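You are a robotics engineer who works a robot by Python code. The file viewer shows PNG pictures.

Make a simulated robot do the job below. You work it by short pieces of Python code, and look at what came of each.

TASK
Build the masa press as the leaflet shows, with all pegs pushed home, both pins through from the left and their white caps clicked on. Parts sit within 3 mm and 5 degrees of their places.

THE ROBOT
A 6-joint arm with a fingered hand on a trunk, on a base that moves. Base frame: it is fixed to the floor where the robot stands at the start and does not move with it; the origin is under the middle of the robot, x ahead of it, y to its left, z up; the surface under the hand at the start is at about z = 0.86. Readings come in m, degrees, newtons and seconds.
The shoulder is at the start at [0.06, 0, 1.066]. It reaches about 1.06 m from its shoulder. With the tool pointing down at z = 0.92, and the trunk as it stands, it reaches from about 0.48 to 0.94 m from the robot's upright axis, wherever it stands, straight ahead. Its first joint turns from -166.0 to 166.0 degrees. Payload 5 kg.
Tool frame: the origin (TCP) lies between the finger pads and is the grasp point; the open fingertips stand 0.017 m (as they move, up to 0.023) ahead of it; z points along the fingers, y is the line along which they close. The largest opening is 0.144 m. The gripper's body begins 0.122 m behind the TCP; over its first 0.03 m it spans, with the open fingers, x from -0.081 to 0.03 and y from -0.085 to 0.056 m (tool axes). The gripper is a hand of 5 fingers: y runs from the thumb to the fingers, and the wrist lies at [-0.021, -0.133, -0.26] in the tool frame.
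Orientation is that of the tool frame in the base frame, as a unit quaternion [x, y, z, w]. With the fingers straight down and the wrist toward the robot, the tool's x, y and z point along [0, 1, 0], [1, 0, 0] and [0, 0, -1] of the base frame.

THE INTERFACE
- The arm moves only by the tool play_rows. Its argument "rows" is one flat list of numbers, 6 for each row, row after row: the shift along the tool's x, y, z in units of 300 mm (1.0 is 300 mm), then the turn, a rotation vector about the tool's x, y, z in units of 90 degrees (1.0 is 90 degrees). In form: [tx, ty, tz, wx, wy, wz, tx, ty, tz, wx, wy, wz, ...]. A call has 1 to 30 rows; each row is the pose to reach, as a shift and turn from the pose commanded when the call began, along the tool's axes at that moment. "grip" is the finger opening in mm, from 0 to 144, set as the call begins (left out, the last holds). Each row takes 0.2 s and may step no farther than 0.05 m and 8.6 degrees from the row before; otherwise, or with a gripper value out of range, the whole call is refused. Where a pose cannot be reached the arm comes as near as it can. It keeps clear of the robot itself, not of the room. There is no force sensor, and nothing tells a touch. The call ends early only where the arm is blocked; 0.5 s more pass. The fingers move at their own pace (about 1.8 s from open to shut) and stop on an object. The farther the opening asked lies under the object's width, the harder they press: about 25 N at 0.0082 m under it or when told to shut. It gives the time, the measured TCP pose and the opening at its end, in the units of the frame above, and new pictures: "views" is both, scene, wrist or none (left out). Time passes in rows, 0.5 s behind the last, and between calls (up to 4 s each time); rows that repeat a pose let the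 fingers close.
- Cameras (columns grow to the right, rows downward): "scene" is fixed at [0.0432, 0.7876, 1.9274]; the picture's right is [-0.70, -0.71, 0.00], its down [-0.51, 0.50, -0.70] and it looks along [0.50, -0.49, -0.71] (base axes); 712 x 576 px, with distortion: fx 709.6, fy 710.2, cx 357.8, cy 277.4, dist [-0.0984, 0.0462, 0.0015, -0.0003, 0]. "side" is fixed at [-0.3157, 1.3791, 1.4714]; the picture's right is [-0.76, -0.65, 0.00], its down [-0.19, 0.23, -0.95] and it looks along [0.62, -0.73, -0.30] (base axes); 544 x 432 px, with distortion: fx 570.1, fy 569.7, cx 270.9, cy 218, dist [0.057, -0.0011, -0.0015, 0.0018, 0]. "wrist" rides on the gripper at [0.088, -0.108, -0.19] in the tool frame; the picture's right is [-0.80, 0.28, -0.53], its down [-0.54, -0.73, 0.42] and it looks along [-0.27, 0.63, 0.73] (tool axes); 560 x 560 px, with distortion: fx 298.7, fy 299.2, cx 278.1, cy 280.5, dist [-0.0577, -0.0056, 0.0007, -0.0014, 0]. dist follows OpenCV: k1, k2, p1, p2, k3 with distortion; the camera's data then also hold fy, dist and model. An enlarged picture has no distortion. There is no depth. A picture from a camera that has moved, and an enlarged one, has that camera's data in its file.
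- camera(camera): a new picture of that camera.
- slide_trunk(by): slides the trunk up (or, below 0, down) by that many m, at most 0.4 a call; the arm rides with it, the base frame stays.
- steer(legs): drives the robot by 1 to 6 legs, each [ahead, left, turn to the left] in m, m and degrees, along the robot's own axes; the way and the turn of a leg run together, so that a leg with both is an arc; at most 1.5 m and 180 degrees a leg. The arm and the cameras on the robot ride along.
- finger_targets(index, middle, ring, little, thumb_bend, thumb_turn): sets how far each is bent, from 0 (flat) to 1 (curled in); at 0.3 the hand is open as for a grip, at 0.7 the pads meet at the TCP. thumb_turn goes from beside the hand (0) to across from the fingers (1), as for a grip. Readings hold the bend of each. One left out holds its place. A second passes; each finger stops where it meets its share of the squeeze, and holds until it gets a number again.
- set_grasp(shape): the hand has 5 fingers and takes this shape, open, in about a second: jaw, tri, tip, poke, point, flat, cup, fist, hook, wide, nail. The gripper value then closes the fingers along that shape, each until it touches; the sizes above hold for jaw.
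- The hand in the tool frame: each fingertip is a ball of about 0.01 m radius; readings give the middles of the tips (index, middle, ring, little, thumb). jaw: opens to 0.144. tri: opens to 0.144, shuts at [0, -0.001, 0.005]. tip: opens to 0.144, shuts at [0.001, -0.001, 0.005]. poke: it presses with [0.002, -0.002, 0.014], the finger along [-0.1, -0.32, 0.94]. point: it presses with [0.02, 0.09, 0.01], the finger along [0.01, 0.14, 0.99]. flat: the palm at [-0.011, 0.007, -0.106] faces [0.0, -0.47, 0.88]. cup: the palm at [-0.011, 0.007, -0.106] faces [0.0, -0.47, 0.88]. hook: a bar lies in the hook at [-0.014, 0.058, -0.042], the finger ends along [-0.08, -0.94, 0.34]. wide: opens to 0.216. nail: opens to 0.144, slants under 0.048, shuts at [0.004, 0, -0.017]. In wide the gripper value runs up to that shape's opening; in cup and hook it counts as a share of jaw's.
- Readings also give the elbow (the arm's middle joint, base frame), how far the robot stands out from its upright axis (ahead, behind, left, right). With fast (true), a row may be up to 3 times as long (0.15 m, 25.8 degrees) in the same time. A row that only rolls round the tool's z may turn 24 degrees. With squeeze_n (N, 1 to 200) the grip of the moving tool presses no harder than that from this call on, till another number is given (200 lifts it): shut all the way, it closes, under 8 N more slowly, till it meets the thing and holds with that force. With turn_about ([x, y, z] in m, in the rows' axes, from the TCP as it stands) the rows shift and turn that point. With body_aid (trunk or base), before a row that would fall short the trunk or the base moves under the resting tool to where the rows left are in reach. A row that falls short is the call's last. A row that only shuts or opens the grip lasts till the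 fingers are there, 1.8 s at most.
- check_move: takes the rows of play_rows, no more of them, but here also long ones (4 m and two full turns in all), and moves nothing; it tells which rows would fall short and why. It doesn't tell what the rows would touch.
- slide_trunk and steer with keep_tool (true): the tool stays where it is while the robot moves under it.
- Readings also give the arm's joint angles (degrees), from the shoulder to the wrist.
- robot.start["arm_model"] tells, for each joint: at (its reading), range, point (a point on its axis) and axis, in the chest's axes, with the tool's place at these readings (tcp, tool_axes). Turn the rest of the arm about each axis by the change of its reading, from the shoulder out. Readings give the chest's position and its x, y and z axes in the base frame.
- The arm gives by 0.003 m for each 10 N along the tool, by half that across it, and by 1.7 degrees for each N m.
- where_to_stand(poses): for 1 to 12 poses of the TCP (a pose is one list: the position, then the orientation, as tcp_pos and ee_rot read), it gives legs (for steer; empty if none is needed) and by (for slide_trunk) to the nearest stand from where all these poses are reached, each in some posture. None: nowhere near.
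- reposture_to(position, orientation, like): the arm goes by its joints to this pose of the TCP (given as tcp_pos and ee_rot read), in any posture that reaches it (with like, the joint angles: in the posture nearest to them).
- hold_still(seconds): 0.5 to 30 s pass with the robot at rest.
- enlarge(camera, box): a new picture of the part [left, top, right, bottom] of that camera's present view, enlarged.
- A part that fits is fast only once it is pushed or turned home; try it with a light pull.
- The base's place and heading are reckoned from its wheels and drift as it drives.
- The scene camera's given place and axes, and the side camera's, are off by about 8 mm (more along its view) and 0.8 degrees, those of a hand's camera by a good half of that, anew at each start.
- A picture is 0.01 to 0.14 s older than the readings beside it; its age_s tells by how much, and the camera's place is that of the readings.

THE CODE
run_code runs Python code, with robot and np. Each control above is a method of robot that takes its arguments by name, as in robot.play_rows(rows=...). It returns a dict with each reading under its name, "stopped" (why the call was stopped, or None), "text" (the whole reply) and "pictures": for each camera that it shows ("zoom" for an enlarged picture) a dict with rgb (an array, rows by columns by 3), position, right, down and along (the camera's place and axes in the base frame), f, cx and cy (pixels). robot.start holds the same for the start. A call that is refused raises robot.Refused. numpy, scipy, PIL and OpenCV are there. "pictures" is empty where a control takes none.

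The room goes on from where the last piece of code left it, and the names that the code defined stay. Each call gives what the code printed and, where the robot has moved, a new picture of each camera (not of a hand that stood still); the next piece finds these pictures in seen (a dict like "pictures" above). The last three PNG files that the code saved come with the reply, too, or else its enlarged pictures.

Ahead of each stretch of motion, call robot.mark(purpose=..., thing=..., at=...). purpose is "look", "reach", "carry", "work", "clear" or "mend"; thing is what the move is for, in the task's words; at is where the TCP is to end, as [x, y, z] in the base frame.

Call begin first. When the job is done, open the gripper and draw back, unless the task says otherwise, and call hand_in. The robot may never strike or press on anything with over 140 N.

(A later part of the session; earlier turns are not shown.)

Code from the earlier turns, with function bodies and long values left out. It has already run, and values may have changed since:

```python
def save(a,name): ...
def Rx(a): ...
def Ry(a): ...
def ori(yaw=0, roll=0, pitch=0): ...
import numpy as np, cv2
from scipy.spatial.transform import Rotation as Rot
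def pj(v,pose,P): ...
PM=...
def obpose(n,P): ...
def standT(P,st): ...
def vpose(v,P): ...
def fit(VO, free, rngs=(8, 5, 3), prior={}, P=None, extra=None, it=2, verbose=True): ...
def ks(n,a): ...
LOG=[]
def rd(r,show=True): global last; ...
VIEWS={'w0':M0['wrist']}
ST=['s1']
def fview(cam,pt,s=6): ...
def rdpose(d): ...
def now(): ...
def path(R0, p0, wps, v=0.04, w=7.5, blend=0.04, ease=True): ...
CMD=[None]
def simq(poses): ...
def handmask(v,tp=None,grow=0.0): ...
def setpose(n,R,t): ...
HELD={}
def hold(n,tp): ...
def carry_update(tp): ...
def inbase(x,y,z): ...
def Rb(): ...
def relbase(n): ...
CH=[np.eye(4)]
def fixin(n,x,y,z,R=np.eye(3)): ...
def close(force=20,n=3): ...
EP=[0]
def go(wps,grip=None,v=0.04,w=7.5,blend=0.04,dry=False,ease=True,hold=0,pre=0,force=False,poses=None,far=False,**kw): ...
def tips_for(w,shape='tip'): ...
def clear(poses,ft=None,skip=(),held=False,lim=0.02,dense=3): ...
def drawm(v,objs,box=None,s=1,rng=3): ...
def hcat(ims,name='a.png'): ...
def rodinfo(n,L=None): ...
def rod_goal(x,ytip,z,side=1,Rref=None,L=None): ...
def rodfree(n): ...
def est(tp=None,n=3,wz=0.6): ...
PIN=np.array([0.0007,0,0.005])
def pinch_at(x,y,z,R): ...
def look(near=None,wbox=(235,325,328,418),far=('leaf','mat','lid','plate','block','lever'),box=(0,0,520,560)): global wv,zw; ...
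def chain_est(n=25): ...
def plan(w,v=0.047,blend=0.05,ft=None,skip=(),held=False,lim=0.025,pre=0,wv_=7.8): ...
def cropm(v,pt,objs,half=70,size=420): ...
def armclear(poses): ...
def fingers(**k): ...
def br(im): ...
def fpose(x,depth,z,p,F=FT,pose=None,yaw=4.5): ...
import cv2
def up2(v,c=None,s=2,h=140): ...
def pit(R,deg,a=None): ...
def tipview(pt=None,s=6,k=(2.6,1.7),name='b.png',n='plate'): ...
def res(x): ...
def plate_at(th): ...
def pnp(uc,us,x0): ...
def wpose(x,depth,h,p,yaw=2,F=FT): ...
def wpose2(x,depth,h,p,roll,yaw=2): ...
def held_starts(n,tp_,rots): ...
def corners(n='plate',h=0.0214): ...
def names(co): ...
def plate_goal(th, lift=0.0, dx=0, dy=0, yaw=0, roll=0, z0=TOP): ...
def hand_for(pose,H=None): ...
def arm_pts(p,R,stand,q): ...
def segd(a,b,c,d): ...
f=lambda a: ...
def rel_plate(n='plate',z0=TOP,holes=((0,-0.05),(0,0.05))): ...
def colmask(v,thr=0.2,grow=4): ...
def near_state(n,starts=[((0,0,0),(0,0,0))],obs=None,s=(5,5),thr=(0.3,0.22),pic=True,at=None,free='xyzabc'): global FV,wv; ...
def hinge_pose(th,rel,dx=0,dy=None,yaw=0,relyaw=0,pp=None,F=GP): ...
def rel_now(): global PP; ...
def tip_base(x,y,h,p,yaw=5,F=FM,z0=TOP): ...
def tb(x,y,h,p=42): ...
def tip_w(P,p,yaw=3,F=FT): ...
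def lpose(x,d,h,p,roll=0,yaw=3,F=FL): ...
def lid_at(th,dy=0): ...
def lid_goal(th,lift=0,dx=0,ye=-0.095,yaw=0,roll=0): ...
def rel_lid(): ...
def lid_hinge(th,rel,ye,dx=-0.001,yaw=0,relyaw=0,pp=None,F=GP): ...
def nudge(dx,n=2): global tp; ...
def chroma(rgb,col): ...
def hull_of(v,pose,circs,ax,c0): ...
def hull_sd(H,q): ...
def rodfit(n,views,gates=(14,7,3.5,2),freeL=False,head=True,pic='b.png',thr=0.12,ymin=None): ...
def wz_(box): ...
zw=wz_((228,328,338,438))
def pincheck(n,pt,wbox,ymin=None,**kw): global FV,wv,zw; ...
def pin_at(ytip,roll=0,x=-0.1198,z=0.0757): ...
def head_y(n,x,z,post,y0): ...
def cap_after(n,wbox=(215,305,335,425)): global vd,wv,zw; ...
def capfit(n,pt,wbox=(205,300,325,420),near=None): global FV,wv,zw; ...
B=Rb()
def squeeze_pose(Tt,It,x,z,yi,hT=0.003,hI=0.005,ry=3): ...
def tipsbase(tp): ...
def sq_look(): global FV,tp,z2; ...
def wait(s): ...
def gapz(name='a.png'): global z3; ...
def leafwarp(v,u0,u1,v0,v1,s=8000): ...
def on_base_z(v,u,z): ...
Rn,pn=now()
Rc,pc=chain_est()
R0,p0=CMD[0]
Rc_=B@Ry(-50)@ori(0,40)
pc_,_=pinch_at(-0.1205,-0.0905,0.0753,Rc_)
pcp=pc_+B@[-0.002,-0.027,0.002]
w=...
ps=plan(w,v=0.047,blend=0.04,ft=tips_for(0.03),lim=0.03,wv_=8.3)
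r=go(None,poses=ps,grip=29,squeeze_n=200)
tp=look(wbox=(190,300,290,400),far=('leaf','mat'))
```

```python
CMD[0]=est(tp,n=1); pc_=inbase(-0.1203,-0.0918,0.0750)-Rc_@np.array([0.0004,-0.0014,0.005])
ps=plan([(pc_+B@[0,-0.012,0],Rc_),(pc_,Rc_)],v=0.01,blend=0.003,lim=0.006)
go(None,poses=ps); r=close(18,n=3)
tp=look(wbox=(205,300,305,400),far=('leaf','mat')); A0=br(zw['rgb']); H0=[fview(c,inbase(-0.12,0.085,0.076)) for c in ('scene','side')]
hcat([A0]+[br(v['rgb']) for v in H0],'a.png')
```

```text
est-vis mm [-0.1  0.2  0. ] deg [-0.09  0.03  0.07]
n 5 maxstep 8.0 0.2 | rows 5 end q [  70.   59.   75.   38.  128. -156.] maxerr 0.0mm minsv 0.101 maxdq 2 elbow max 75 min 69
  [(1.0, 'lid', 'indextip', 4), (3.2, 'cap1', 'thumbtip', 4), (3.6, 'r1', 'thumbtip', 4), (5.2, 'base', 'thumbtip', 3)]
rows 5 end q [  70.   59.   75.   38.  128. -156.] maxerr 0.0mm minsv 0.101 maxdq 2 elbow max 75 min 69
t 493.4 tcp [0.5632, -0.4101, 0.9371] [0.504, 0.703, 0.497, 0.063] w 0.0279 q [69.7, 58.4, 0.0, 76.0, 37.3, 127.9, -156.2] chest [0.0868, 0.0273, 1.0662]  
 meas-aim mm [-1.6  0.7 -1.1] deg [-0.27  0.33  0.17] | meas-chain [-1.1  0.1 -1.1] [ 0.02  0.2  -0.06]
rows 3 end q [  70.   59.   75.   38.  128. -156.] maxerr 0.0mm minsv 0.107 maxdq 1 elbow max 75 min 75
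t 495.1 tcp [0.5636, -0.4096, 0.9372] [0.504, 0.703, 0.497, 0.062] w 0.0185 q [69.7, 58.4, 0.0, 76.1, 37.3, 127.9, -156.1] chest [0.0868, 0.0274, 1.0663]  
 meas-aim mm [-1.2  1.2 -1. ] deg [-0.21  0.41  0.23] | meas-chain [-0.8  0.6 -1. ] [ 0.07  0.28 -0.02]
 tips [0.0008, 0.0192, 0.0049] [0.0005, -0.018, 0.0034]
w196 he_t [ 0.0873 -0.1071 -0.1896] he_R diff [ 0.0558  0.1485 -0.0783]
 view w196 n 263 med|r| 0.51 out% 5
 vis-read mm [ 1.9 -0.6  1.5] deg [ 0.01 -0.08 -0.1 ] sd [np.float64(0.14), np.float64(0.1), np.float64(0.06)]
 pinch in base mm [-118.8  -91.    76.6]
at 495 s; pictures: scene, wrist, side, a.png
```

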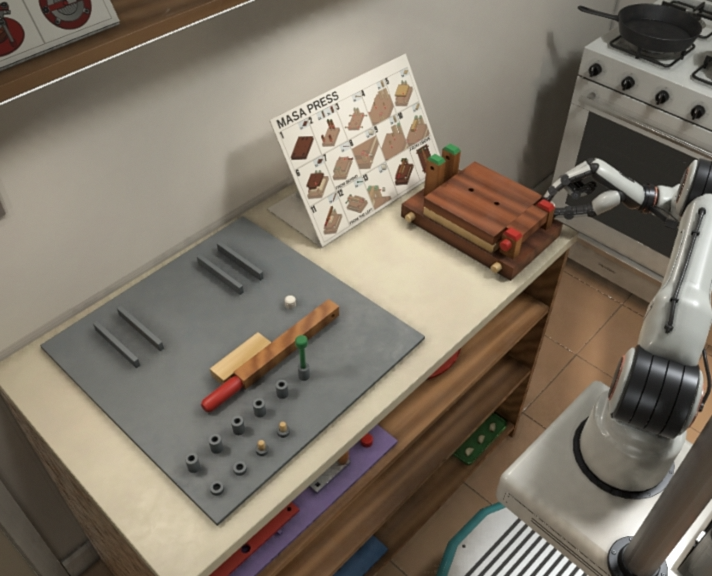

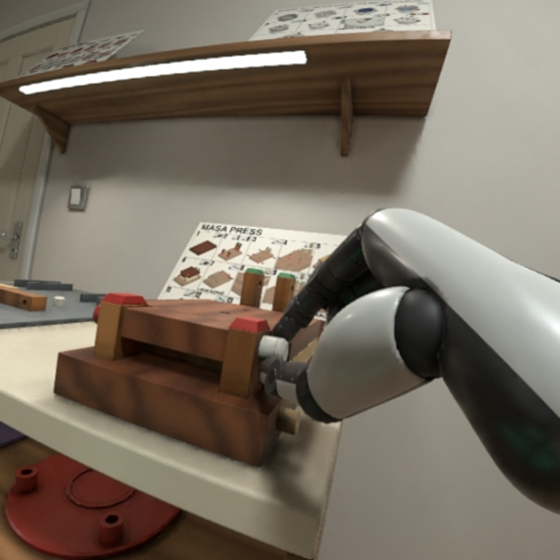

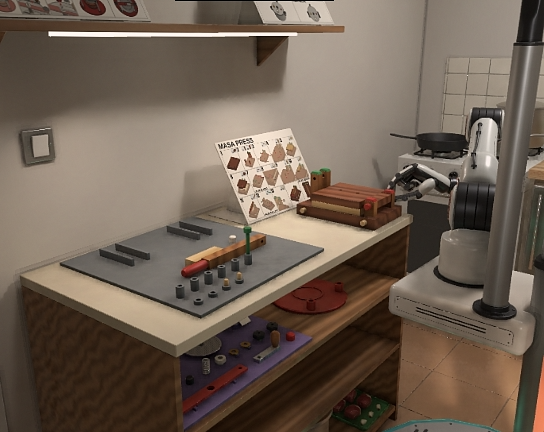

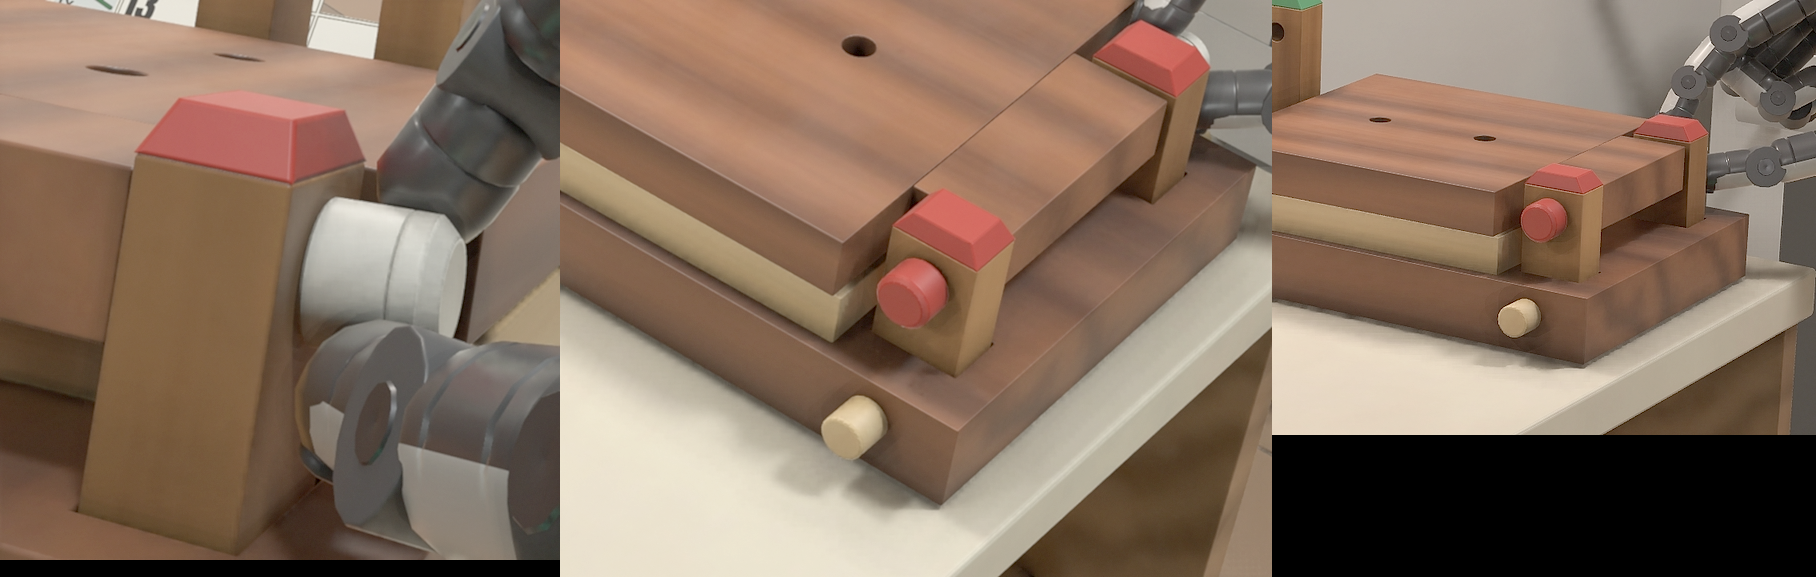

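```python
def track(v0,v1,pt,half):
    u=pj(v0,vpose(v0,PM),np.array([pt]))[0][0]; x,y=u.round().astype(int); k=4
    f=lambda v:cv2.resize(cv2.GaussianBlur(v['rgb'].astype(np.float32),(0,0),0.8)[y-half-22:y+half+22,x-half-22:x+half+22],None,fx=k,fy=k,interpolation=cv2.INTER_CUBIC)
    a,b=f(v0),f(v1); T=a[22*k:-22*k,22*k:-22*k]; m=cv2.matchTemplate(b,T,cv2.TM_CCOEFF_NORMED); _,q,_,loc=cv2.minMaxLoc(m); d=np.array(loc)/k-22
    ey=pj(v0,vpose(v0,PM),np.array([pt+Rb()[:,1]*0.001]))[0][0]-u; return round(float(d@ey/(ey@ey)),2),round(q,2)
def pulled(H0,x=-0.12,z=0.0753,ytop=0.0937,yp=0.077,zt=0.095,wbox=(205,300,305,400)):
    global tp,H1
    tp=look(wbox=wbox,far=('leaf','mat')); H1=[fview(c,inbase(x,ytop-0.0087,0.076 if z<0.1 else z)) for c in ('scene','side')]
    for a,b,h in zip(H0,H1,(22,14)): print('  ',a['cam'],'head dy',track(a,b,inbase(x,ytop,z),h),'post dy',track(a,b,inbase(x,yp-0.008,zt),h+4))
    hcat([br(zw['rgb'])]+[br(v['rgb']) for v in H1],'a.png')
R0,p0=CMD[0]; pP=p0.copy()
robot.mark(purpose='work',thing='white cap on the red pin: light pull',at=[float(x) for x in p0+B@[0,-0.006,0]])
r=go(None,poses=[(p0+B@[0,-0.002,0],R0),(p0+B@[0,-0.0035,0],R0)]); print(r['fingertips'][0],r['fingertips'][4])
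pulled(H0)
```

```text
rows 2 end q [  70.   59.   74.   38.  128. -156.] maxerr 0.0mm minsv 0.106 maxdq 1 elbow max 75 min 74
t 495.8 tcp [0.5654, -0.4116, 0.9374] [0.503, 0.704, 0.498, 0.062] w 0.0185 q [69.8, 59.0, 0.0, 75.1, 37.2, 128.1, -155.8] chest [0.0868, 0.0273, 1.0663]  
 meas-aim mm [ 0.6  2.8 -0.8] deg [-0.19  0.3   0.37] | meas-chain [ 1.   2.2 -0.8] [0.1  0.16 0.12]
[0.0008, 0.0192, 0.0049] [0.0005, -0.018, 0.0034]
w197 he_t [ 0.0874 -0.1081 -0.1906] he_R diff [0.0135 0.1818 0.1103]
 view w197 n 261 med|r| 0.5 out% 7
 vis-read mm [ 0.2 -2.1  0.4] deg [ 0.01  0.02 -0.23] sd [np.float64(0.14), np.float64(0.1), np.float64(0.06)]
 pinch in base mm [-118.7  -94.4   75.7]
   scene head dy (-0.51, 1.0) post dy (0.0, 1.0)
   side head dy (-0.57, 0.99) post dy (0.0, 1.0)
at 496 s; pictures: scene, wrist, side, a.png
```

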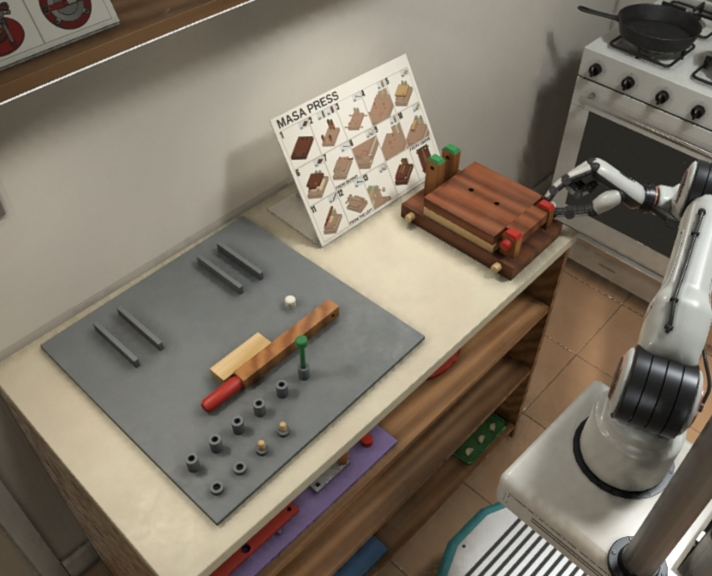

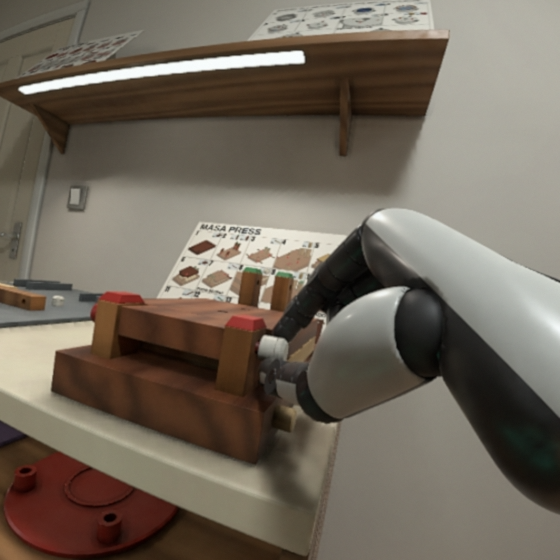

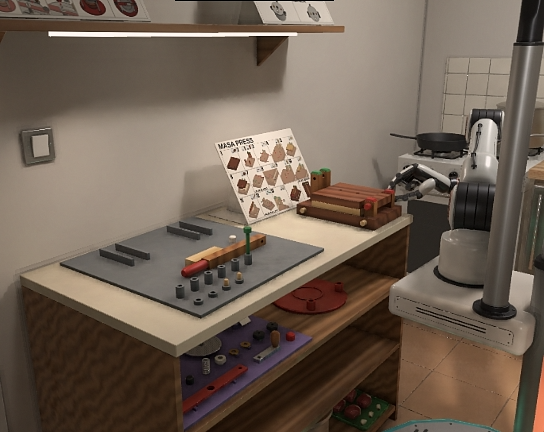

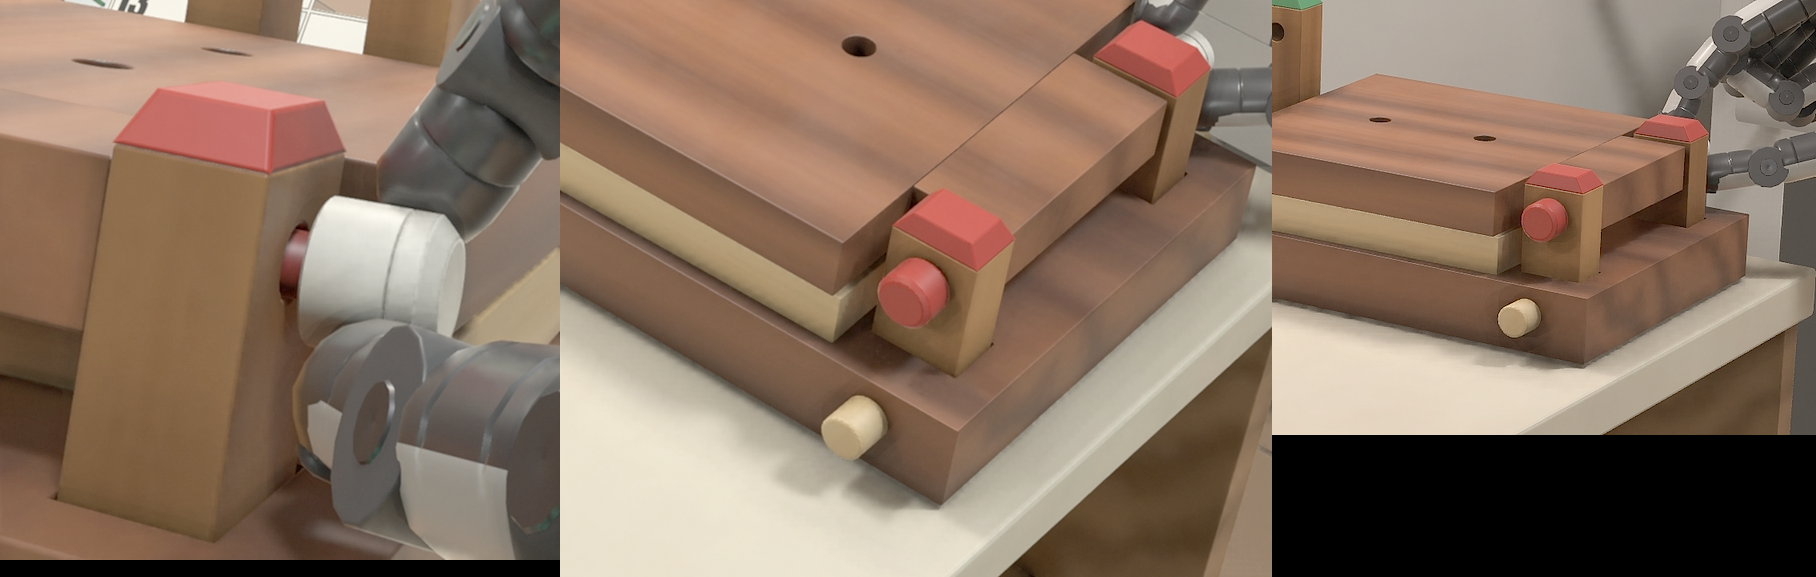

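```python
b0=inbase(0,0,0)
for l in LOG:
    if 82<l['clock']<165 and 'st' in l:
        Rt,t=rdpose(l); Rs,ts=standT(PM,l['st']); R=Rs@Rt; p=Rs@t+ts; q=B.T@(p+R@PIN-b0)*1000
        if abs(q[2]-25)<8: print(l['clock'],l['st'],l.get('ep'),q.round(1),l['width'],(l['chain'][:3,3]*1000).round(1))
```

```text
82.6 s1 0 [-112.8  202.    22.1] 0.0121 [ 168.1 -242.6  126.2]
84.0 s1 0 [-121.3  185.9   23.2] 0.0122 [ 153.1 -247.8  125.1]
85.7 s1 0 [-119.1  171.7   22.8] 0.0122 [ 138.2 -245.7  124.3]
88.0 s1 0 [-120.9  116.2   23.7] 0.0125 [  82.7 -244.4  123.3]
89.9 s1 0 [-120.2  142.3   26. ] 0.0246 [ 109.2 -244.   121.9]
92.4 s1 0 [-119.2  130.    24.9] 0.0 [  92.2 -243.5  121.7]
95.5 s1 0 [-118.1  115.5   26.3] 0.031 [  80.7 -242.2  121. ]
97.0 s1 0 [-118.4  115.7   26.3] 0.0142 [  80.7 -242.2  121. ]
98.7 s1 0 [-118.9  117.5   24.9] 0.0142 [  83.7 -242.3  121.1]
99.6 s1 0 [-117.1  119.9   24.9] 0.0135 [  86.7 -242.4  121.1]
100.9 s1 0 [-118.   115.4   26.2] 0.0129 [  76.1 -241.9  121.2]
115.6 s1 1 [123.3 234.8  29.8] 0.0132 [205.1   5.3 120.4]
117.6 s1 1 [116.7 191.9  23.8] 0.0132 [162.2   1.2 124.9]
119.3 s1 1 [121.4 173.2  23.5] 0.0132 [144.2   5.4 124.5]
121.3 s1 1 [119.2 113.6  26.8] 0.0131 [ 84.1   7.4 123.3]
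122.2 s1 1 [120.8 117.3  24.9] 0.0201 [ 87.8   8.1 123.7]
123.5 s1 1 [120.4 117.3  24.9] 0.0151 [ 87.8   8.1 123.7]
124.5 s1 1 [120.8 114.8  25.6] 0.0156 [ 79.8   8.4 123.5]
125.8 s1 1 [121.  140.8  25.5] 0.0316 [111.3   7.2 124. ]
127.7 s1 1 [123.  125.4  24.7] 0.0 [ 94.3   8.8 123.8]
128.6 s1 1 [121.7 124.5  24.9] 0.0 [ 91.8   8.9 123.7]
147.1 s2 2 [ 122.1 -188.2   26.6] 0.0123 [-71.7  -9.5 116.7]
149.7 s2 2 [ 120.9 -113.8   26.2] 0.0123 [  5.6 -12.7 118.1]
150.5 s2 2 [ 121.7 -111.    26.3] 0.0122 [ 12.2 -13.4 117.7]
151.6 s2 2 [ 119.6 -113.2   27.8] 0.0281 [  4.2 -13.1 117.6]
152.5 s2 2 [ 121.1 -117.5   26. ] 0.029 [  1.2 -12.4 119.2]
153.6 s2 2 [ 121.5 -117.4   25.6] 0.0149 [  1.2 -12.4 119.2]
154.7 s2 2 [ 120.7 -112.4   26.1] 0.0123 [  9.4 -12.7 119.3]
156.3 s2 2 [ 121.  -116.8   25.7] 0.0123 [  3.2 -12.5 119.2]
157.1 s2 2 [ 121.9 -113.4   25.9] 0.0124 [  8.6 -12.7 119.3]
at 496 s; pictures: none, as the robot has not moved
```

```python
R0,p0=CMD[0]; axc=np.cross(R0[:,1],B[:,1]); axc/=np.linalg.norm(axc); piv=inbase(-0.12,-0.084,0.0753)
def canted(a,dy): 
    Rr=Rot.from_rotvec(axc*np.radians(a)).as_matrix(); return piv+Rr@(p0-piv)+B@[0,dy,0],Rr@R0
for sg in (1,-1): print(sg,clear([canted(8*sg,0)],skip=('cap1','rpin'),lim=0.01),simq([canted(8*sg,0)])[0])
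```

```text
1 [(3.3, 'lid', 'indextip', 0), (4.6, 'r1', 'indextip', 0)] rows 1 end q [  69.   60.   69.   31.  131. -159.] maxerr 0.0mm minsv 0.098 maxdq 6 elbow max 69 min 69
-1 [(4.8, 'r1', 'thumbtip', 0), (4.9, 'lid', 'indextip', 0)] rows 1 end q [  71.   59.   80.   44.  126. -153.] maxerr 0.0mm minsv 0.113 maxdq 7 elbow max 80 min 80
at 496 s; pictures: none, as the robot has not moved
```

```python
ps=[canted(-3.5,0.0005),canted(-7,0.001),canted(-7,-0.0005),canted(-7,-0.002)]
robot.mark(purpose='mend',thing='white cap on the red pin',at=[float(x) for x in ps[-1][0]])
r=go(None,poses=ps); print(r['fingertips'][0],r['fingertips'][4])
pulled(H0)
```

```text
rows 4 end q [  71.   59.   79.   43.  126. -153.] maxerr 0.0mm minsv 0.110 maxdq 3 elbow max 80 min 77
t 496.9 tcp [0.5635, -0.4146, 0.9367] [0.533, 0.659, 0.527, 0.06] w 0.0185 q [70.7, 58.4, 0.0, 79.5, 42.5, 126.1, -153.1] chest [0.0867, 0.0273, 1.0662]  
 meas-aim mm [-0.1  1.8 -0.1] deg [-0.3   0.23  0.2 ] | meas-chain [ 0.3  1.1 -0.1] [-0.01  0.08 -0.07]
[0.0008, 0.0192, 0.0049] [0.0005, -0.018, 0.0034]
w198 he_t [ 0.086  -0.1097 -0.1896] he_R diff [-0.0266  0.1735  0.0992]
 view w198 n 292 med|r| 0.5 out% 5
 vis-read mm [-0.2 -2.1  0.4] deg [ 0.1   0.06 -0.13] sd [np.float64(0.13), np.float64(0.09), np.float64(0.06)]
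 pinch in base mm [-120.8  -97.4   75.3]
   scene head dy (-0.42, 1.0) post dy (0.0, 1.0)
   side head dy (-0.34, 0.99) post dy (0.0, 1.0)
at 497 s; pictures: scene, wrist, side, a.png
```

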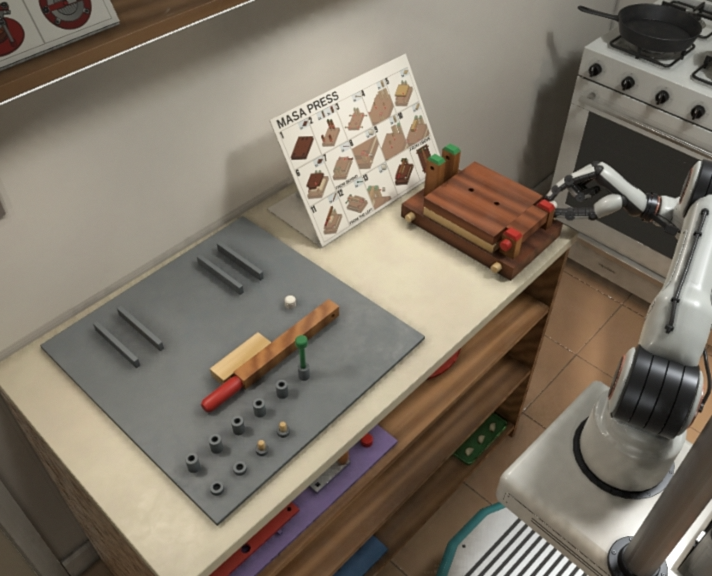

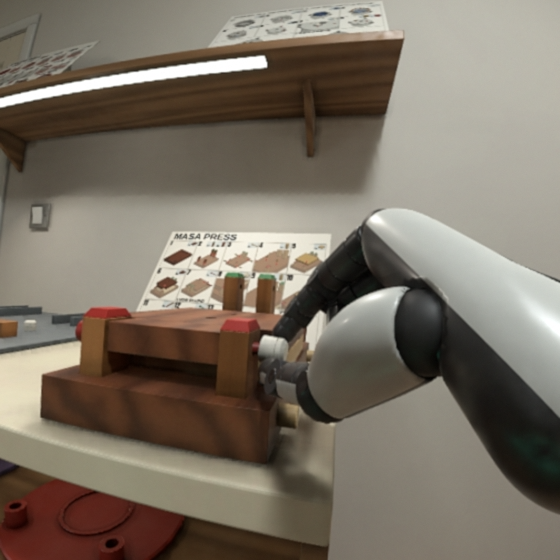

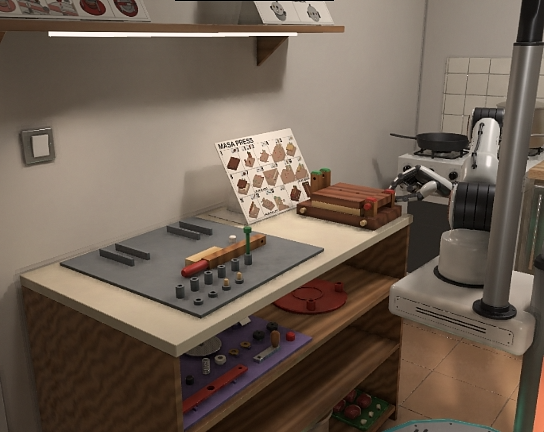

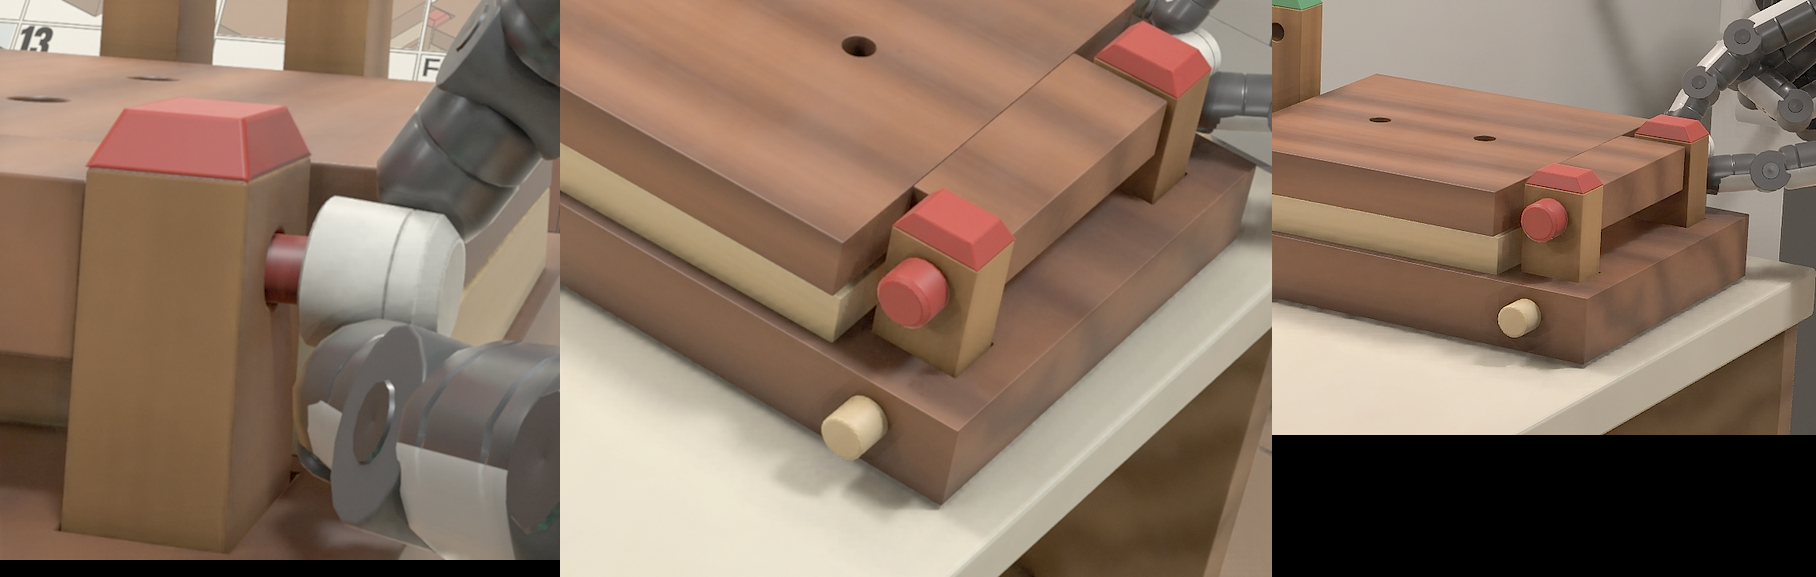

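```python
fixin('rpin',-0.12,0.0932,0.0753,Rx(-90))
zw.update(col=False); handmask(zw,grow=-0.005)
Rr=Rot.from_rotvec(axc*np.radians(-7)).as_matrix(); setpose('cap1',Rr@B@Rx(90),inbase(-0.121,-0.1035,0.0745)); F=rodfree('cap1')
FV=[fview('scene',inbase(-0.12,-0.09,0.076))]; FV[0].update(rd=last,col=False,mask=np.zeros(FV[0]['rgb'].shape[:2],np.uint8))
fit([(zw,['cap1']),(FV[0],['cap1'])],F,rngs=(8,5,3,2),prior={k:(PM[k],0.0015 if k[-1] in 'xyz' else 0.04) for k in F}); rodinfo('cap1'); hold('cap1',tp)
hcat([br(drawm(zw,['cap1'])),br(cropm(FV[0],obpose('cap1',PM)[1],['cap1'],half=60,size=560))])
```

```text
view w198 n 24 med|r| 0.27 out% 0
 view scene240 n 2 med|r| 1.7 out% 0
  cap1 top mm [-120.5 -104.    74.6] tip [-119.7  -84.5   76.3] axis [-0.0436 -0.9955 -0.0839]
held cap1 t [-0.0048  0.0004  0.0012] axes [[-0.465, 0.644, 0.607], [0.419, 0.764, -0.49], [-0.78, 0.027, -0.625]]
at 497 s; pictures: a.png
```

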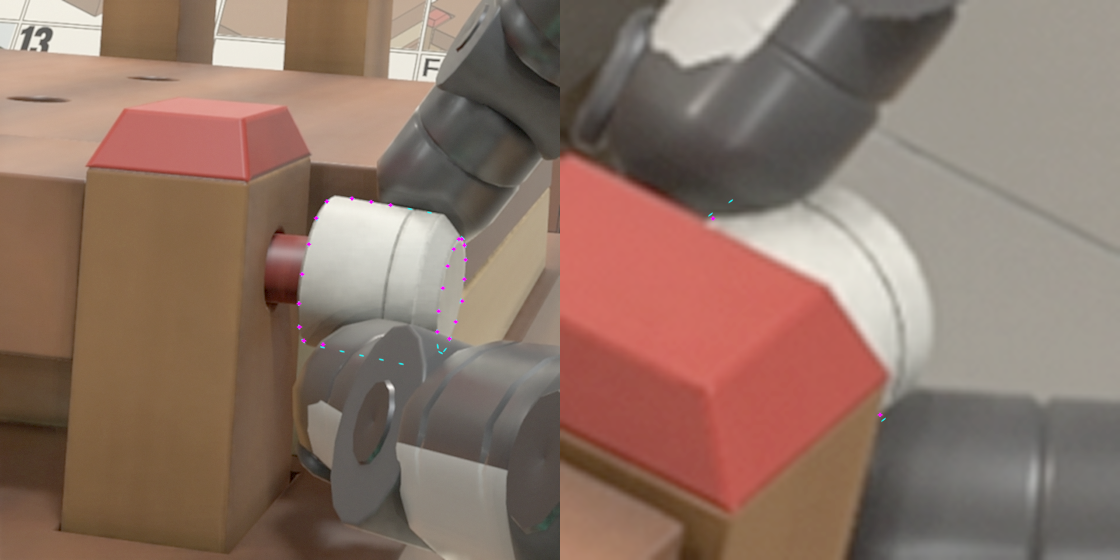

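```python
CMD[0]=est(tp,n=1,wz=0.3); R0,p0=CMD[0]
pg,Rg=rod_goal(-0.1200,-0.0925,0.0752,-1)
ps=[(p0+B@[0,-0.003,0],R0)]+path(R0,p0+B@[0,-0.003,0],[(pg,Rg)],0.004,2.5)
robot.mark(purpose='mend',thing='white cap on the red pin',at=[float(x) for x in pg])
r=go(None,poses=ps); print(r['fingertips'][0],r['fingertips'][4])
pulled(H0); tp=capfit('cap1',inbase(-0.12,-0.1,0.076))
```

```text
est-vis mm [-0.   0.1 -0. ] deg [-0.01 -0.02  0.03]
rows 5 end q [  70.   60.   74.   40.  127. -154.] maxerr 0.0mm minsv 0.107 maxdq 1 elbow max 78 min 74
t 498.2 tcp [0.564, -0.4246, 0.9362] [0.516, 0.69, 0.503, 0.068] w 0.0185 q [70.5, 59.5, 0.0, 74.9, 39.2, 127.2, -154.7] chest [0.0868, 0.0273, 1.0663]  
 meas-aim mm [ 0.5  0.1 -1.2] deg [ 0.42 -0.01  0.17] | meas-chain [ 0.6 -0.7 -0.8] [ 0.48  0.1  -0.02]
[0.0008, 0.0192, 0.0049] [0.0005, -0.018, 0.0034]
w199 he_t [ 0.0887 -0.108  -0.1898] he_R diff [-0.0071  0.1567 -0.1942]
 view w199 n 292 med|r| 0.53 out% 6
 vis-read mm [-0.2 -0.4  1.6] deg [-0.05 -0.14 -0.14] sd [np.float64(0.13), np.float64(0.09), np.float64(0.06)]
 pinch in base mm [-120.2 -105.7   75.8]
   scene head dy (-0.32, 1.0) post dy (0.0, 1.0)
   side head dy (-0.11, 0.99) post dy (0.0, 1.0)
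w200 he_t [ 0.0887 -0.108  -0.1898] he_R diff [-0.0071  0.1567 -0.1942]
 view w200 n 290 med|r| 0.53 out% 6
 vis-read mm [-0.2 -0.4  1.6] deg [-0.05 -0.15 -0.14] sd [np.float64(0.13), np.float64(0.09), np.float64(0.06)]
 view w200 n 197 med|r| 0.56 out% 6
  cap1 top mm [-119.6 -112.3   75.6] tip [-119.6  -92.6   75.7] axis [ 0.0004 -1.     -0.0063]
 view w200 n 24 med|r| 0.6 out% 0
 view scene241 n 11 med|r| 1.59 out% 36
 view side241 n 1 med|r| 1.59 out% 0
  cap1 top mm [-119.2 -112.1   75.5] tip [-118.9  -92.4   75.5] axis [-0.0142 -0.9999 -0.0001]
held cap1 t [-0.0049  0.0006  0.0017] axes [[-0.476, 0.644, 0.598], [0.424, 0.764, -0.486], [-0.77, 0.022, -0.637]]
at 498 s; pictures: scene, wrist, side, a.png
```

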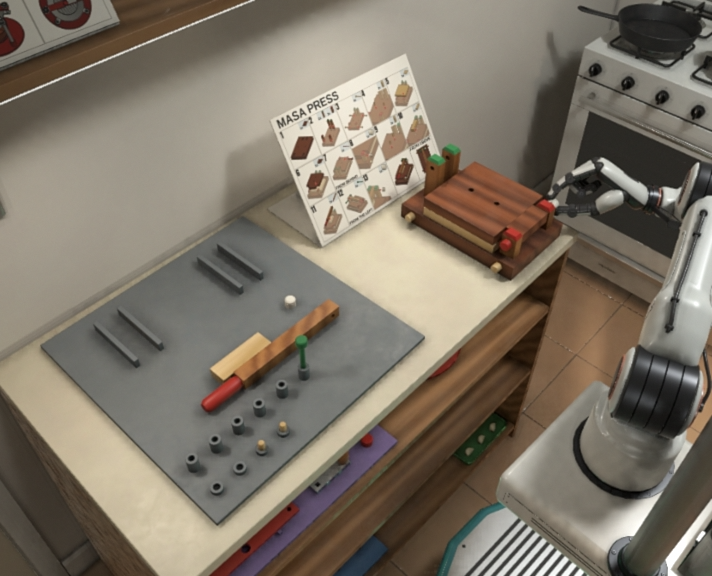

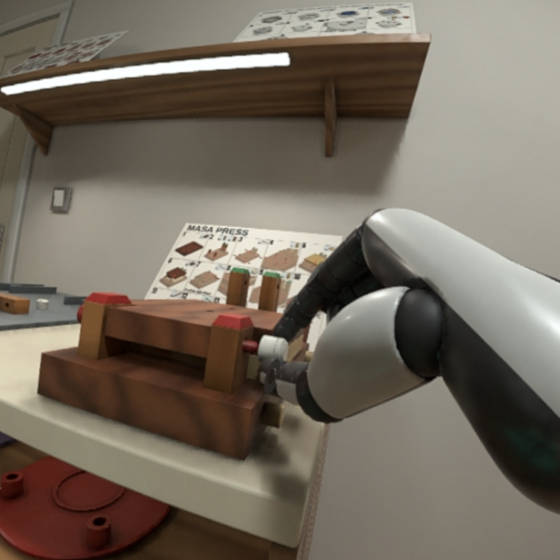

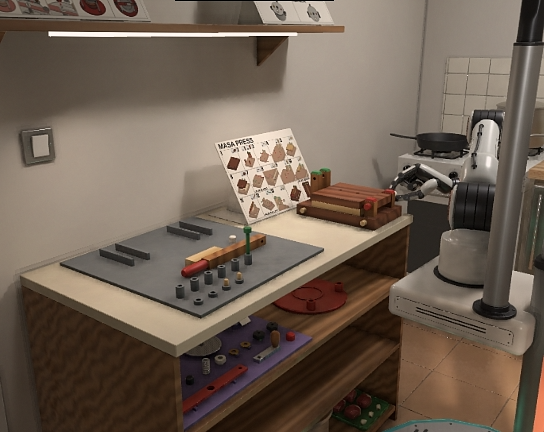

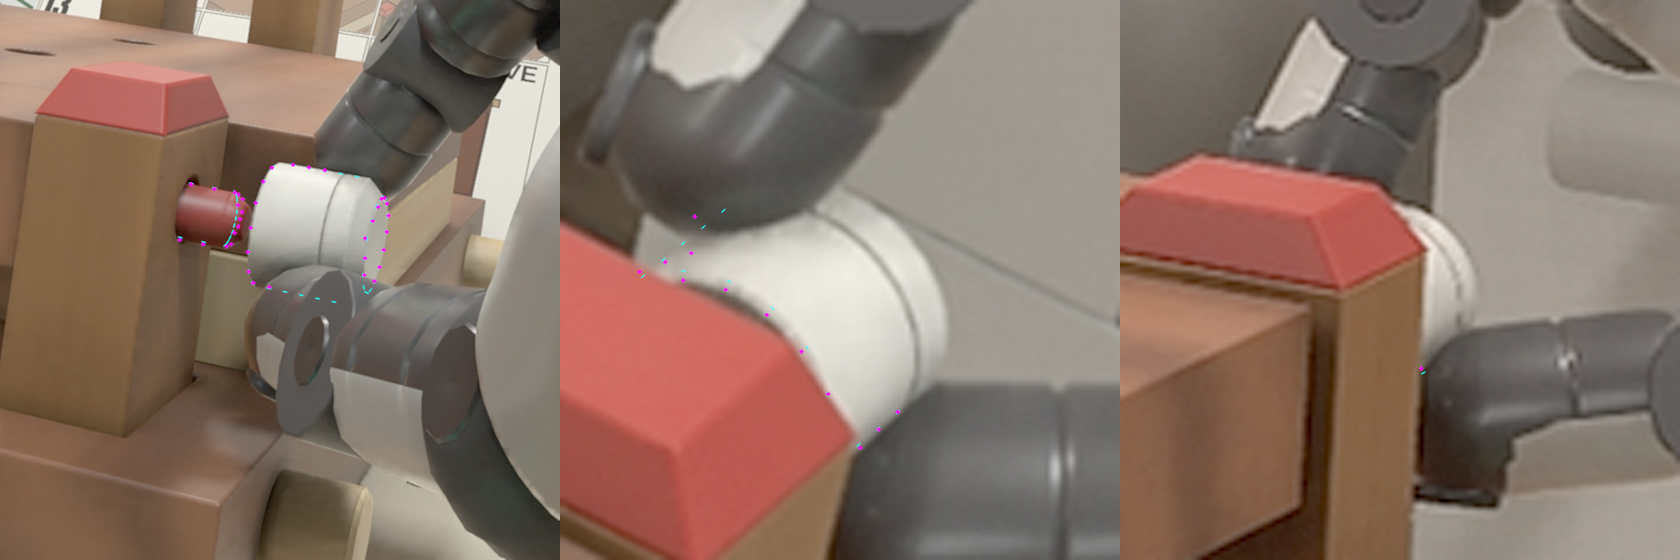

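```python
def tip_y(v,x=-0.12,z=0.0753,col='red',y0=-0.089,pic=False):
    c=chroma(v['rgb'],col); pose=vpose(v,PM); out=[]
    g=lambda X:cv2.remap(c,X[:,:1].astype(np.float32).copy(),X[:,1:].astype(np.float32).copy(),cv2.INTER_LINEAR)[:,0]
    for dz in np.arange(-0.0012,0.0013,0.0003):
      for y in np.arange(y0-0.005,y0+0.005,0.0001):
        H=hull_of(v,pose,[(0,0.0031),(0.003,0.0049),(0.008,0.0049)],Rb()[:,1],inbase(x,y,z+dz)); d=np.roll(H,-1,0)-H; L=np.linalg.norm(d,axis=1); cs=np.r_[0,np.cumsum(L)]; s=np.arange(0,cs[-1],1.0)
        P=np.c_[np.interp(s,cs,np.r_[H[:,0],H[0,0]]),np.interp(s,cs,np.r_[H[:,1],H[0,1]])]; nn=hull_sd(H,P+(P-H.mean(0))*0.01)[1]
        out.append(((g(P-1.0*nn)-g(P+1.0*nn)).mean(),y,dz,H))
    s,y,dz,H=max(out,key=lambda t:t[0]); im=br(v['rgb']).copy(); u=H.mean(0).astype(int); h=int(max(40,np.ptp(H[:,0])*1.2)); k=500/2/h
    im=cv2.resize(im[u[1]-h:u[1]+h,u[0]-h:u[0]+h],(500,500),interpolation=cv2.INTER_CUBIC); cv2.polylines(im,[np.int32(((H-(u-h)+0.5)*k-0.5)*16)],True,(0,255,255),1,cv2.LINE_AA,4)
    print(v['id'],'tip y',round(y*1000,1),'dz',round(dz*1000,1),round(s,3)); return im
hcat([tip_y(VIEWS['w179']),tip_y(VIEWS['w180']),tip_y(VIEWS['w200']),tip_y(zw)],'a.png')
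```

```text
w179 tip y -84.6 dz 0.6 0.109
w180 tip y -89.2 dz 0.6 0.111
w200 tip y -88.0 dz 0.3 0.122
w200 tip y -88.3 dz -0.0 0.093
at 498 s; pictures: a.png
```

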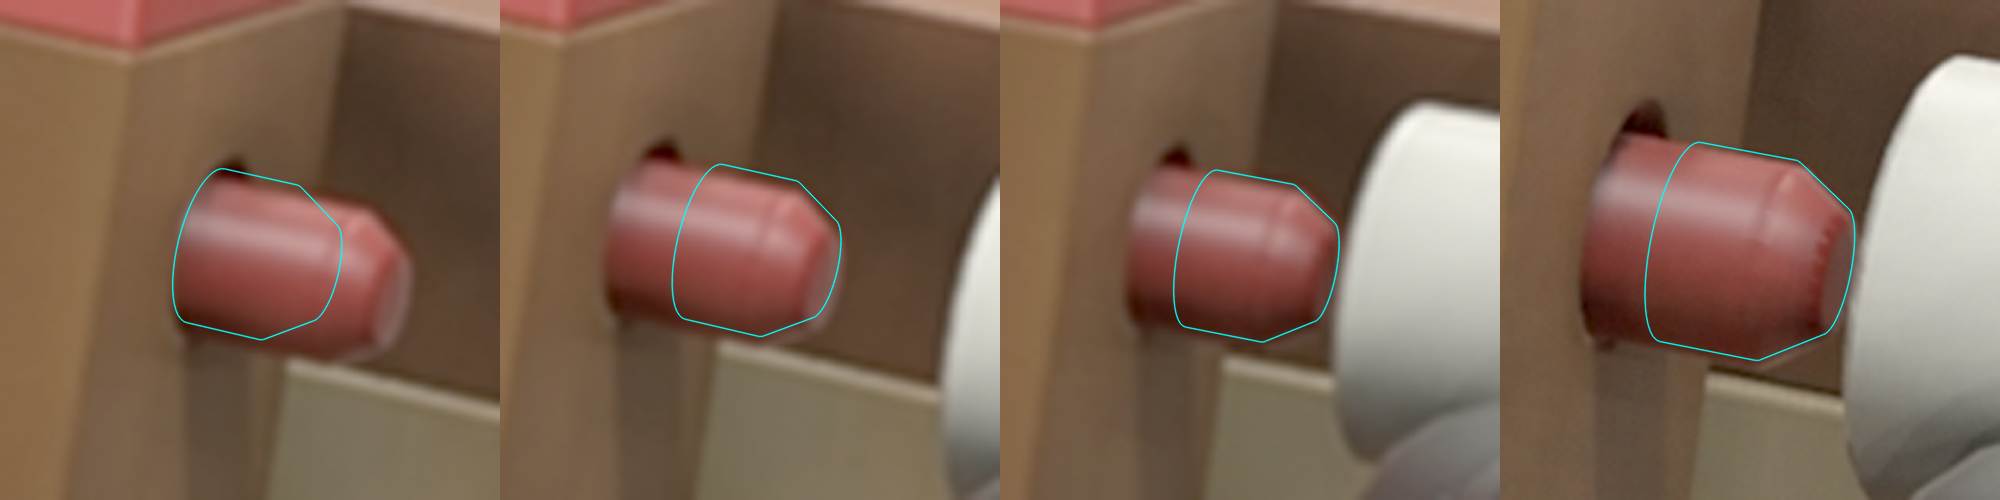

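```python
PM['rpL']=0.182; PM['gpL']=0.108; fixin('rpin',-0.12,0.0936,0.0753,Rx(-90))
HELD['t']=HELD['t']*0.5+np.array([-0.0048,0.0004,0.0012])*0.5
CMD[0]=est(tp,n=1,wz=0.3); R0,p0=CMD[0]
ps=[rod_goal(-0.1198,y,0.0752,-1) for y in (-0.090,-0.087,-0.084,-0.081,-0.079,-0.0778)]
robot.mark(purpose='mend',thing='white cap onto the red pin',at=[float(x) for x in ps[-1][0]])
r=go(None,poses=ps); pulled(H0); carry_update(tp); rodinfo('cap1')
```

```text
est-vis mm [-0.1  0.1 -0.1] deg [-0.06  0.01  0.02]
rows 6 end q [  70.   58.   77.   39.  127. -156.] maxerr 0.0mm minsv 0.106 maxdq 1 elbow max 77 min 74
t 499.8 tcp [0.5629, -0.4083, 0.9371] [0.512, 0.692, 0.504, 0.067] w 0.0185 q [70.1, 57.8, 0.0, 78.3, 39.0, 127.0, -156.3] chest [0.0868, 0.0273, 1.0663]  
 meas-aim mm [-0.8  1.8 -0.3] deg [ 0.06 -0.06 -0.17] | meas-chain [-0.4  1.   0.3] [ 0.42 -0.1  -0.3 ]
w201 he_t [ 0.0874 -0.1087 -0.1898] he_R diff [-0.0866  0.1656  0.0316]
 view w201 n 270 med|r| 0.58 out% 6
 vis-read mm [ 0.7 -1.8  0.4] deg [ 0.08  0.08 -0.13] sd [np.float64(0.14), np.float64(0.1), np.float64(0.06)]
 pinch in base mm [-120.7  -90.9   75.5]
   scene head dy (0.18, 1.0) post dy (0.0, 1.0)
   side head dy (0.23, 0.99) post dy (0.0, 1.0)
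  cap1 top mm [-119.9  -97.5   75.3] tip [-119.8  -77.8   75.3] axis [-0.0053 -1.     -0.0025]
at 500 s; pictures: scene, wrist, side, a.png
```

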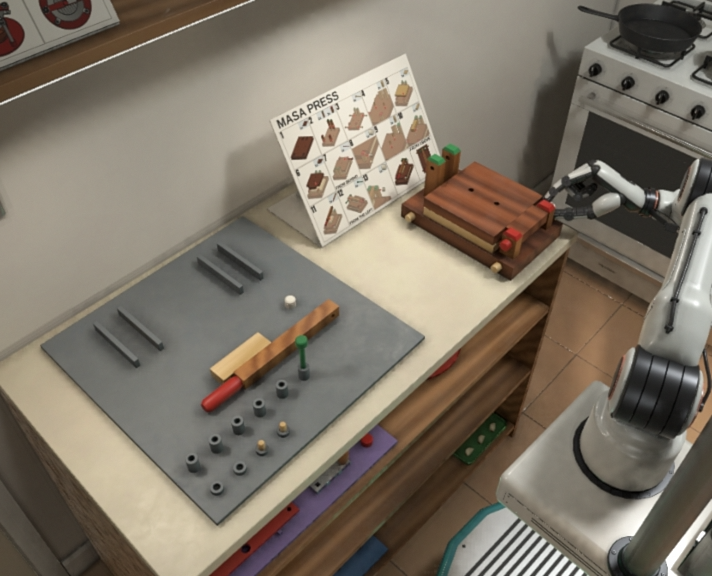

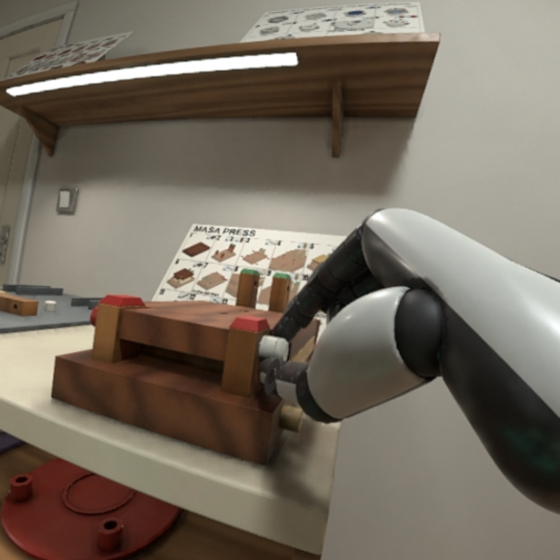

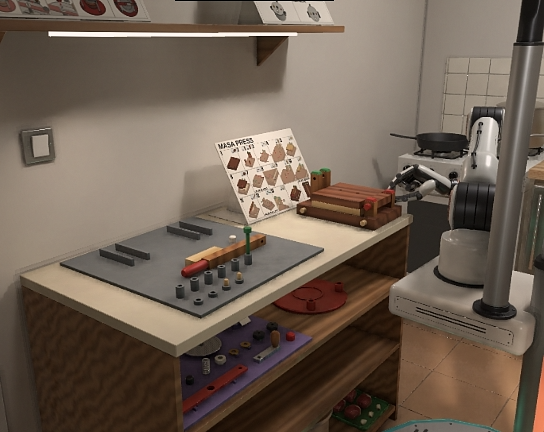

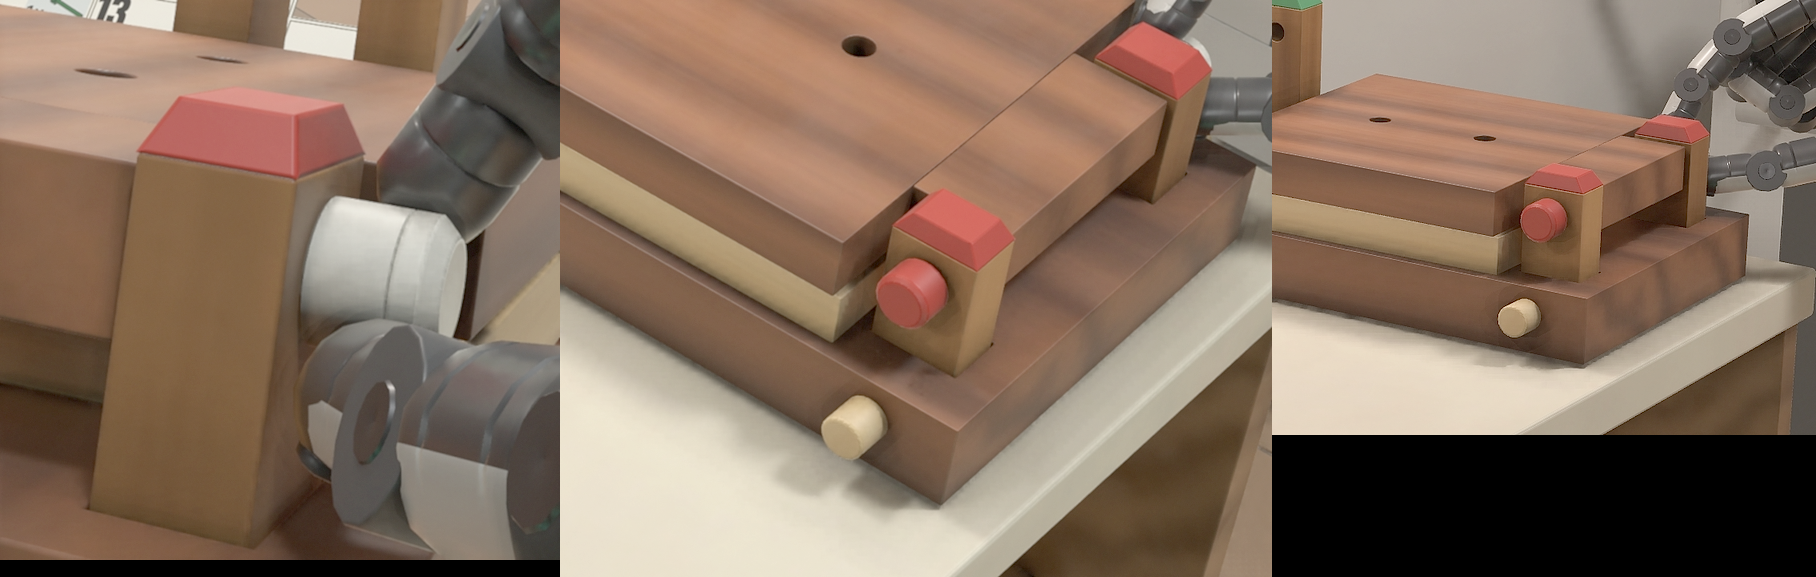

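```python
R0,p0=CMD[0]; HELD.clear(); fixin('cap1',-0.12,-0.0977,0.0752,Rx(90))
Rm=B@Ry(-40)@ori(0,33); pm=p0+B@[-0.010,-0.045,0.075]
ps=[(p0,R0)]*3+path(R0,p0,[(p0+B@[-0.001,-0.014,0],R0),(p0+B@[-0.004,-0.034,0.006],R0),(pm,Rm)],0.02,7.5,0.008)
print(clear(ps[4:],ft=tips_for(0.029),lim=0.008))
robot.mark(purpose='clear',thing='white cap on the red pin',at=[float(x) for x in pm])
r=go(None,poses=ps,grip=29,squeeze_n=200)
FO=[[0.017,0.136,-0.035],[-0.015,0.151,-0.026],[-0.047,0.14,-0.034],[-0.075,0.12,-0.056],[-0.026,-0.09,-0.004]]
Rw=B@Ry(3)@ori(-93,0,0); top=inbase(-0.108,0.02,0.165)
w=[(np.array([0.59,-0.41,1.06]),ori(-25,15,-8)),(np.array([0.60,-0.33,1.05]),ori(-65,0,-10)),(top,Rw)]
ps=plan(w,v=0.047,blend=0.04,ft=FO,lim=0.04,wv_=8.3); print(armclear(ps),clear([CMD[0][::-1]],ft=FO,lim=0.05))
z=fview('scene',inbase(-0.12,-0.09,0.076)); save(br(z['rgb']),'a.png')
```

```text
[]
rows 10 end q [  72.   48.   74.   39.  116. -138.] maxerr 0.0mm minsv 0.101 maxdq 4 elbow max 77 min 69
t 503.0 tcp [0.5528, -0.4531, 1.0112] [0.573, 0.704, 0.417, 0.045] w 0.0293 q [71.8, 47.8, 0.0, 74.8, 39.0, 116.4, -138.0] chest [0.0867, 0.0274, 1.0663]  
 meas-aim mm [-0.3  2.  -1.2] deg [-0.36  0.34  0.08] | meas-chain [ 0.1  1.1 -0.5] [-0.02  0.25 -0.1 ]
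n 17 maxstep 20.0 8.3 | rows 17 end q [ 20.   7. 107. -62.  73.  68.] maxerr 0.0mm minsv 0.106 maxdq 17 elbow max 107 min 76
  []
{} []
at 503 s; pictures: scene, wrist, side, a.png
```

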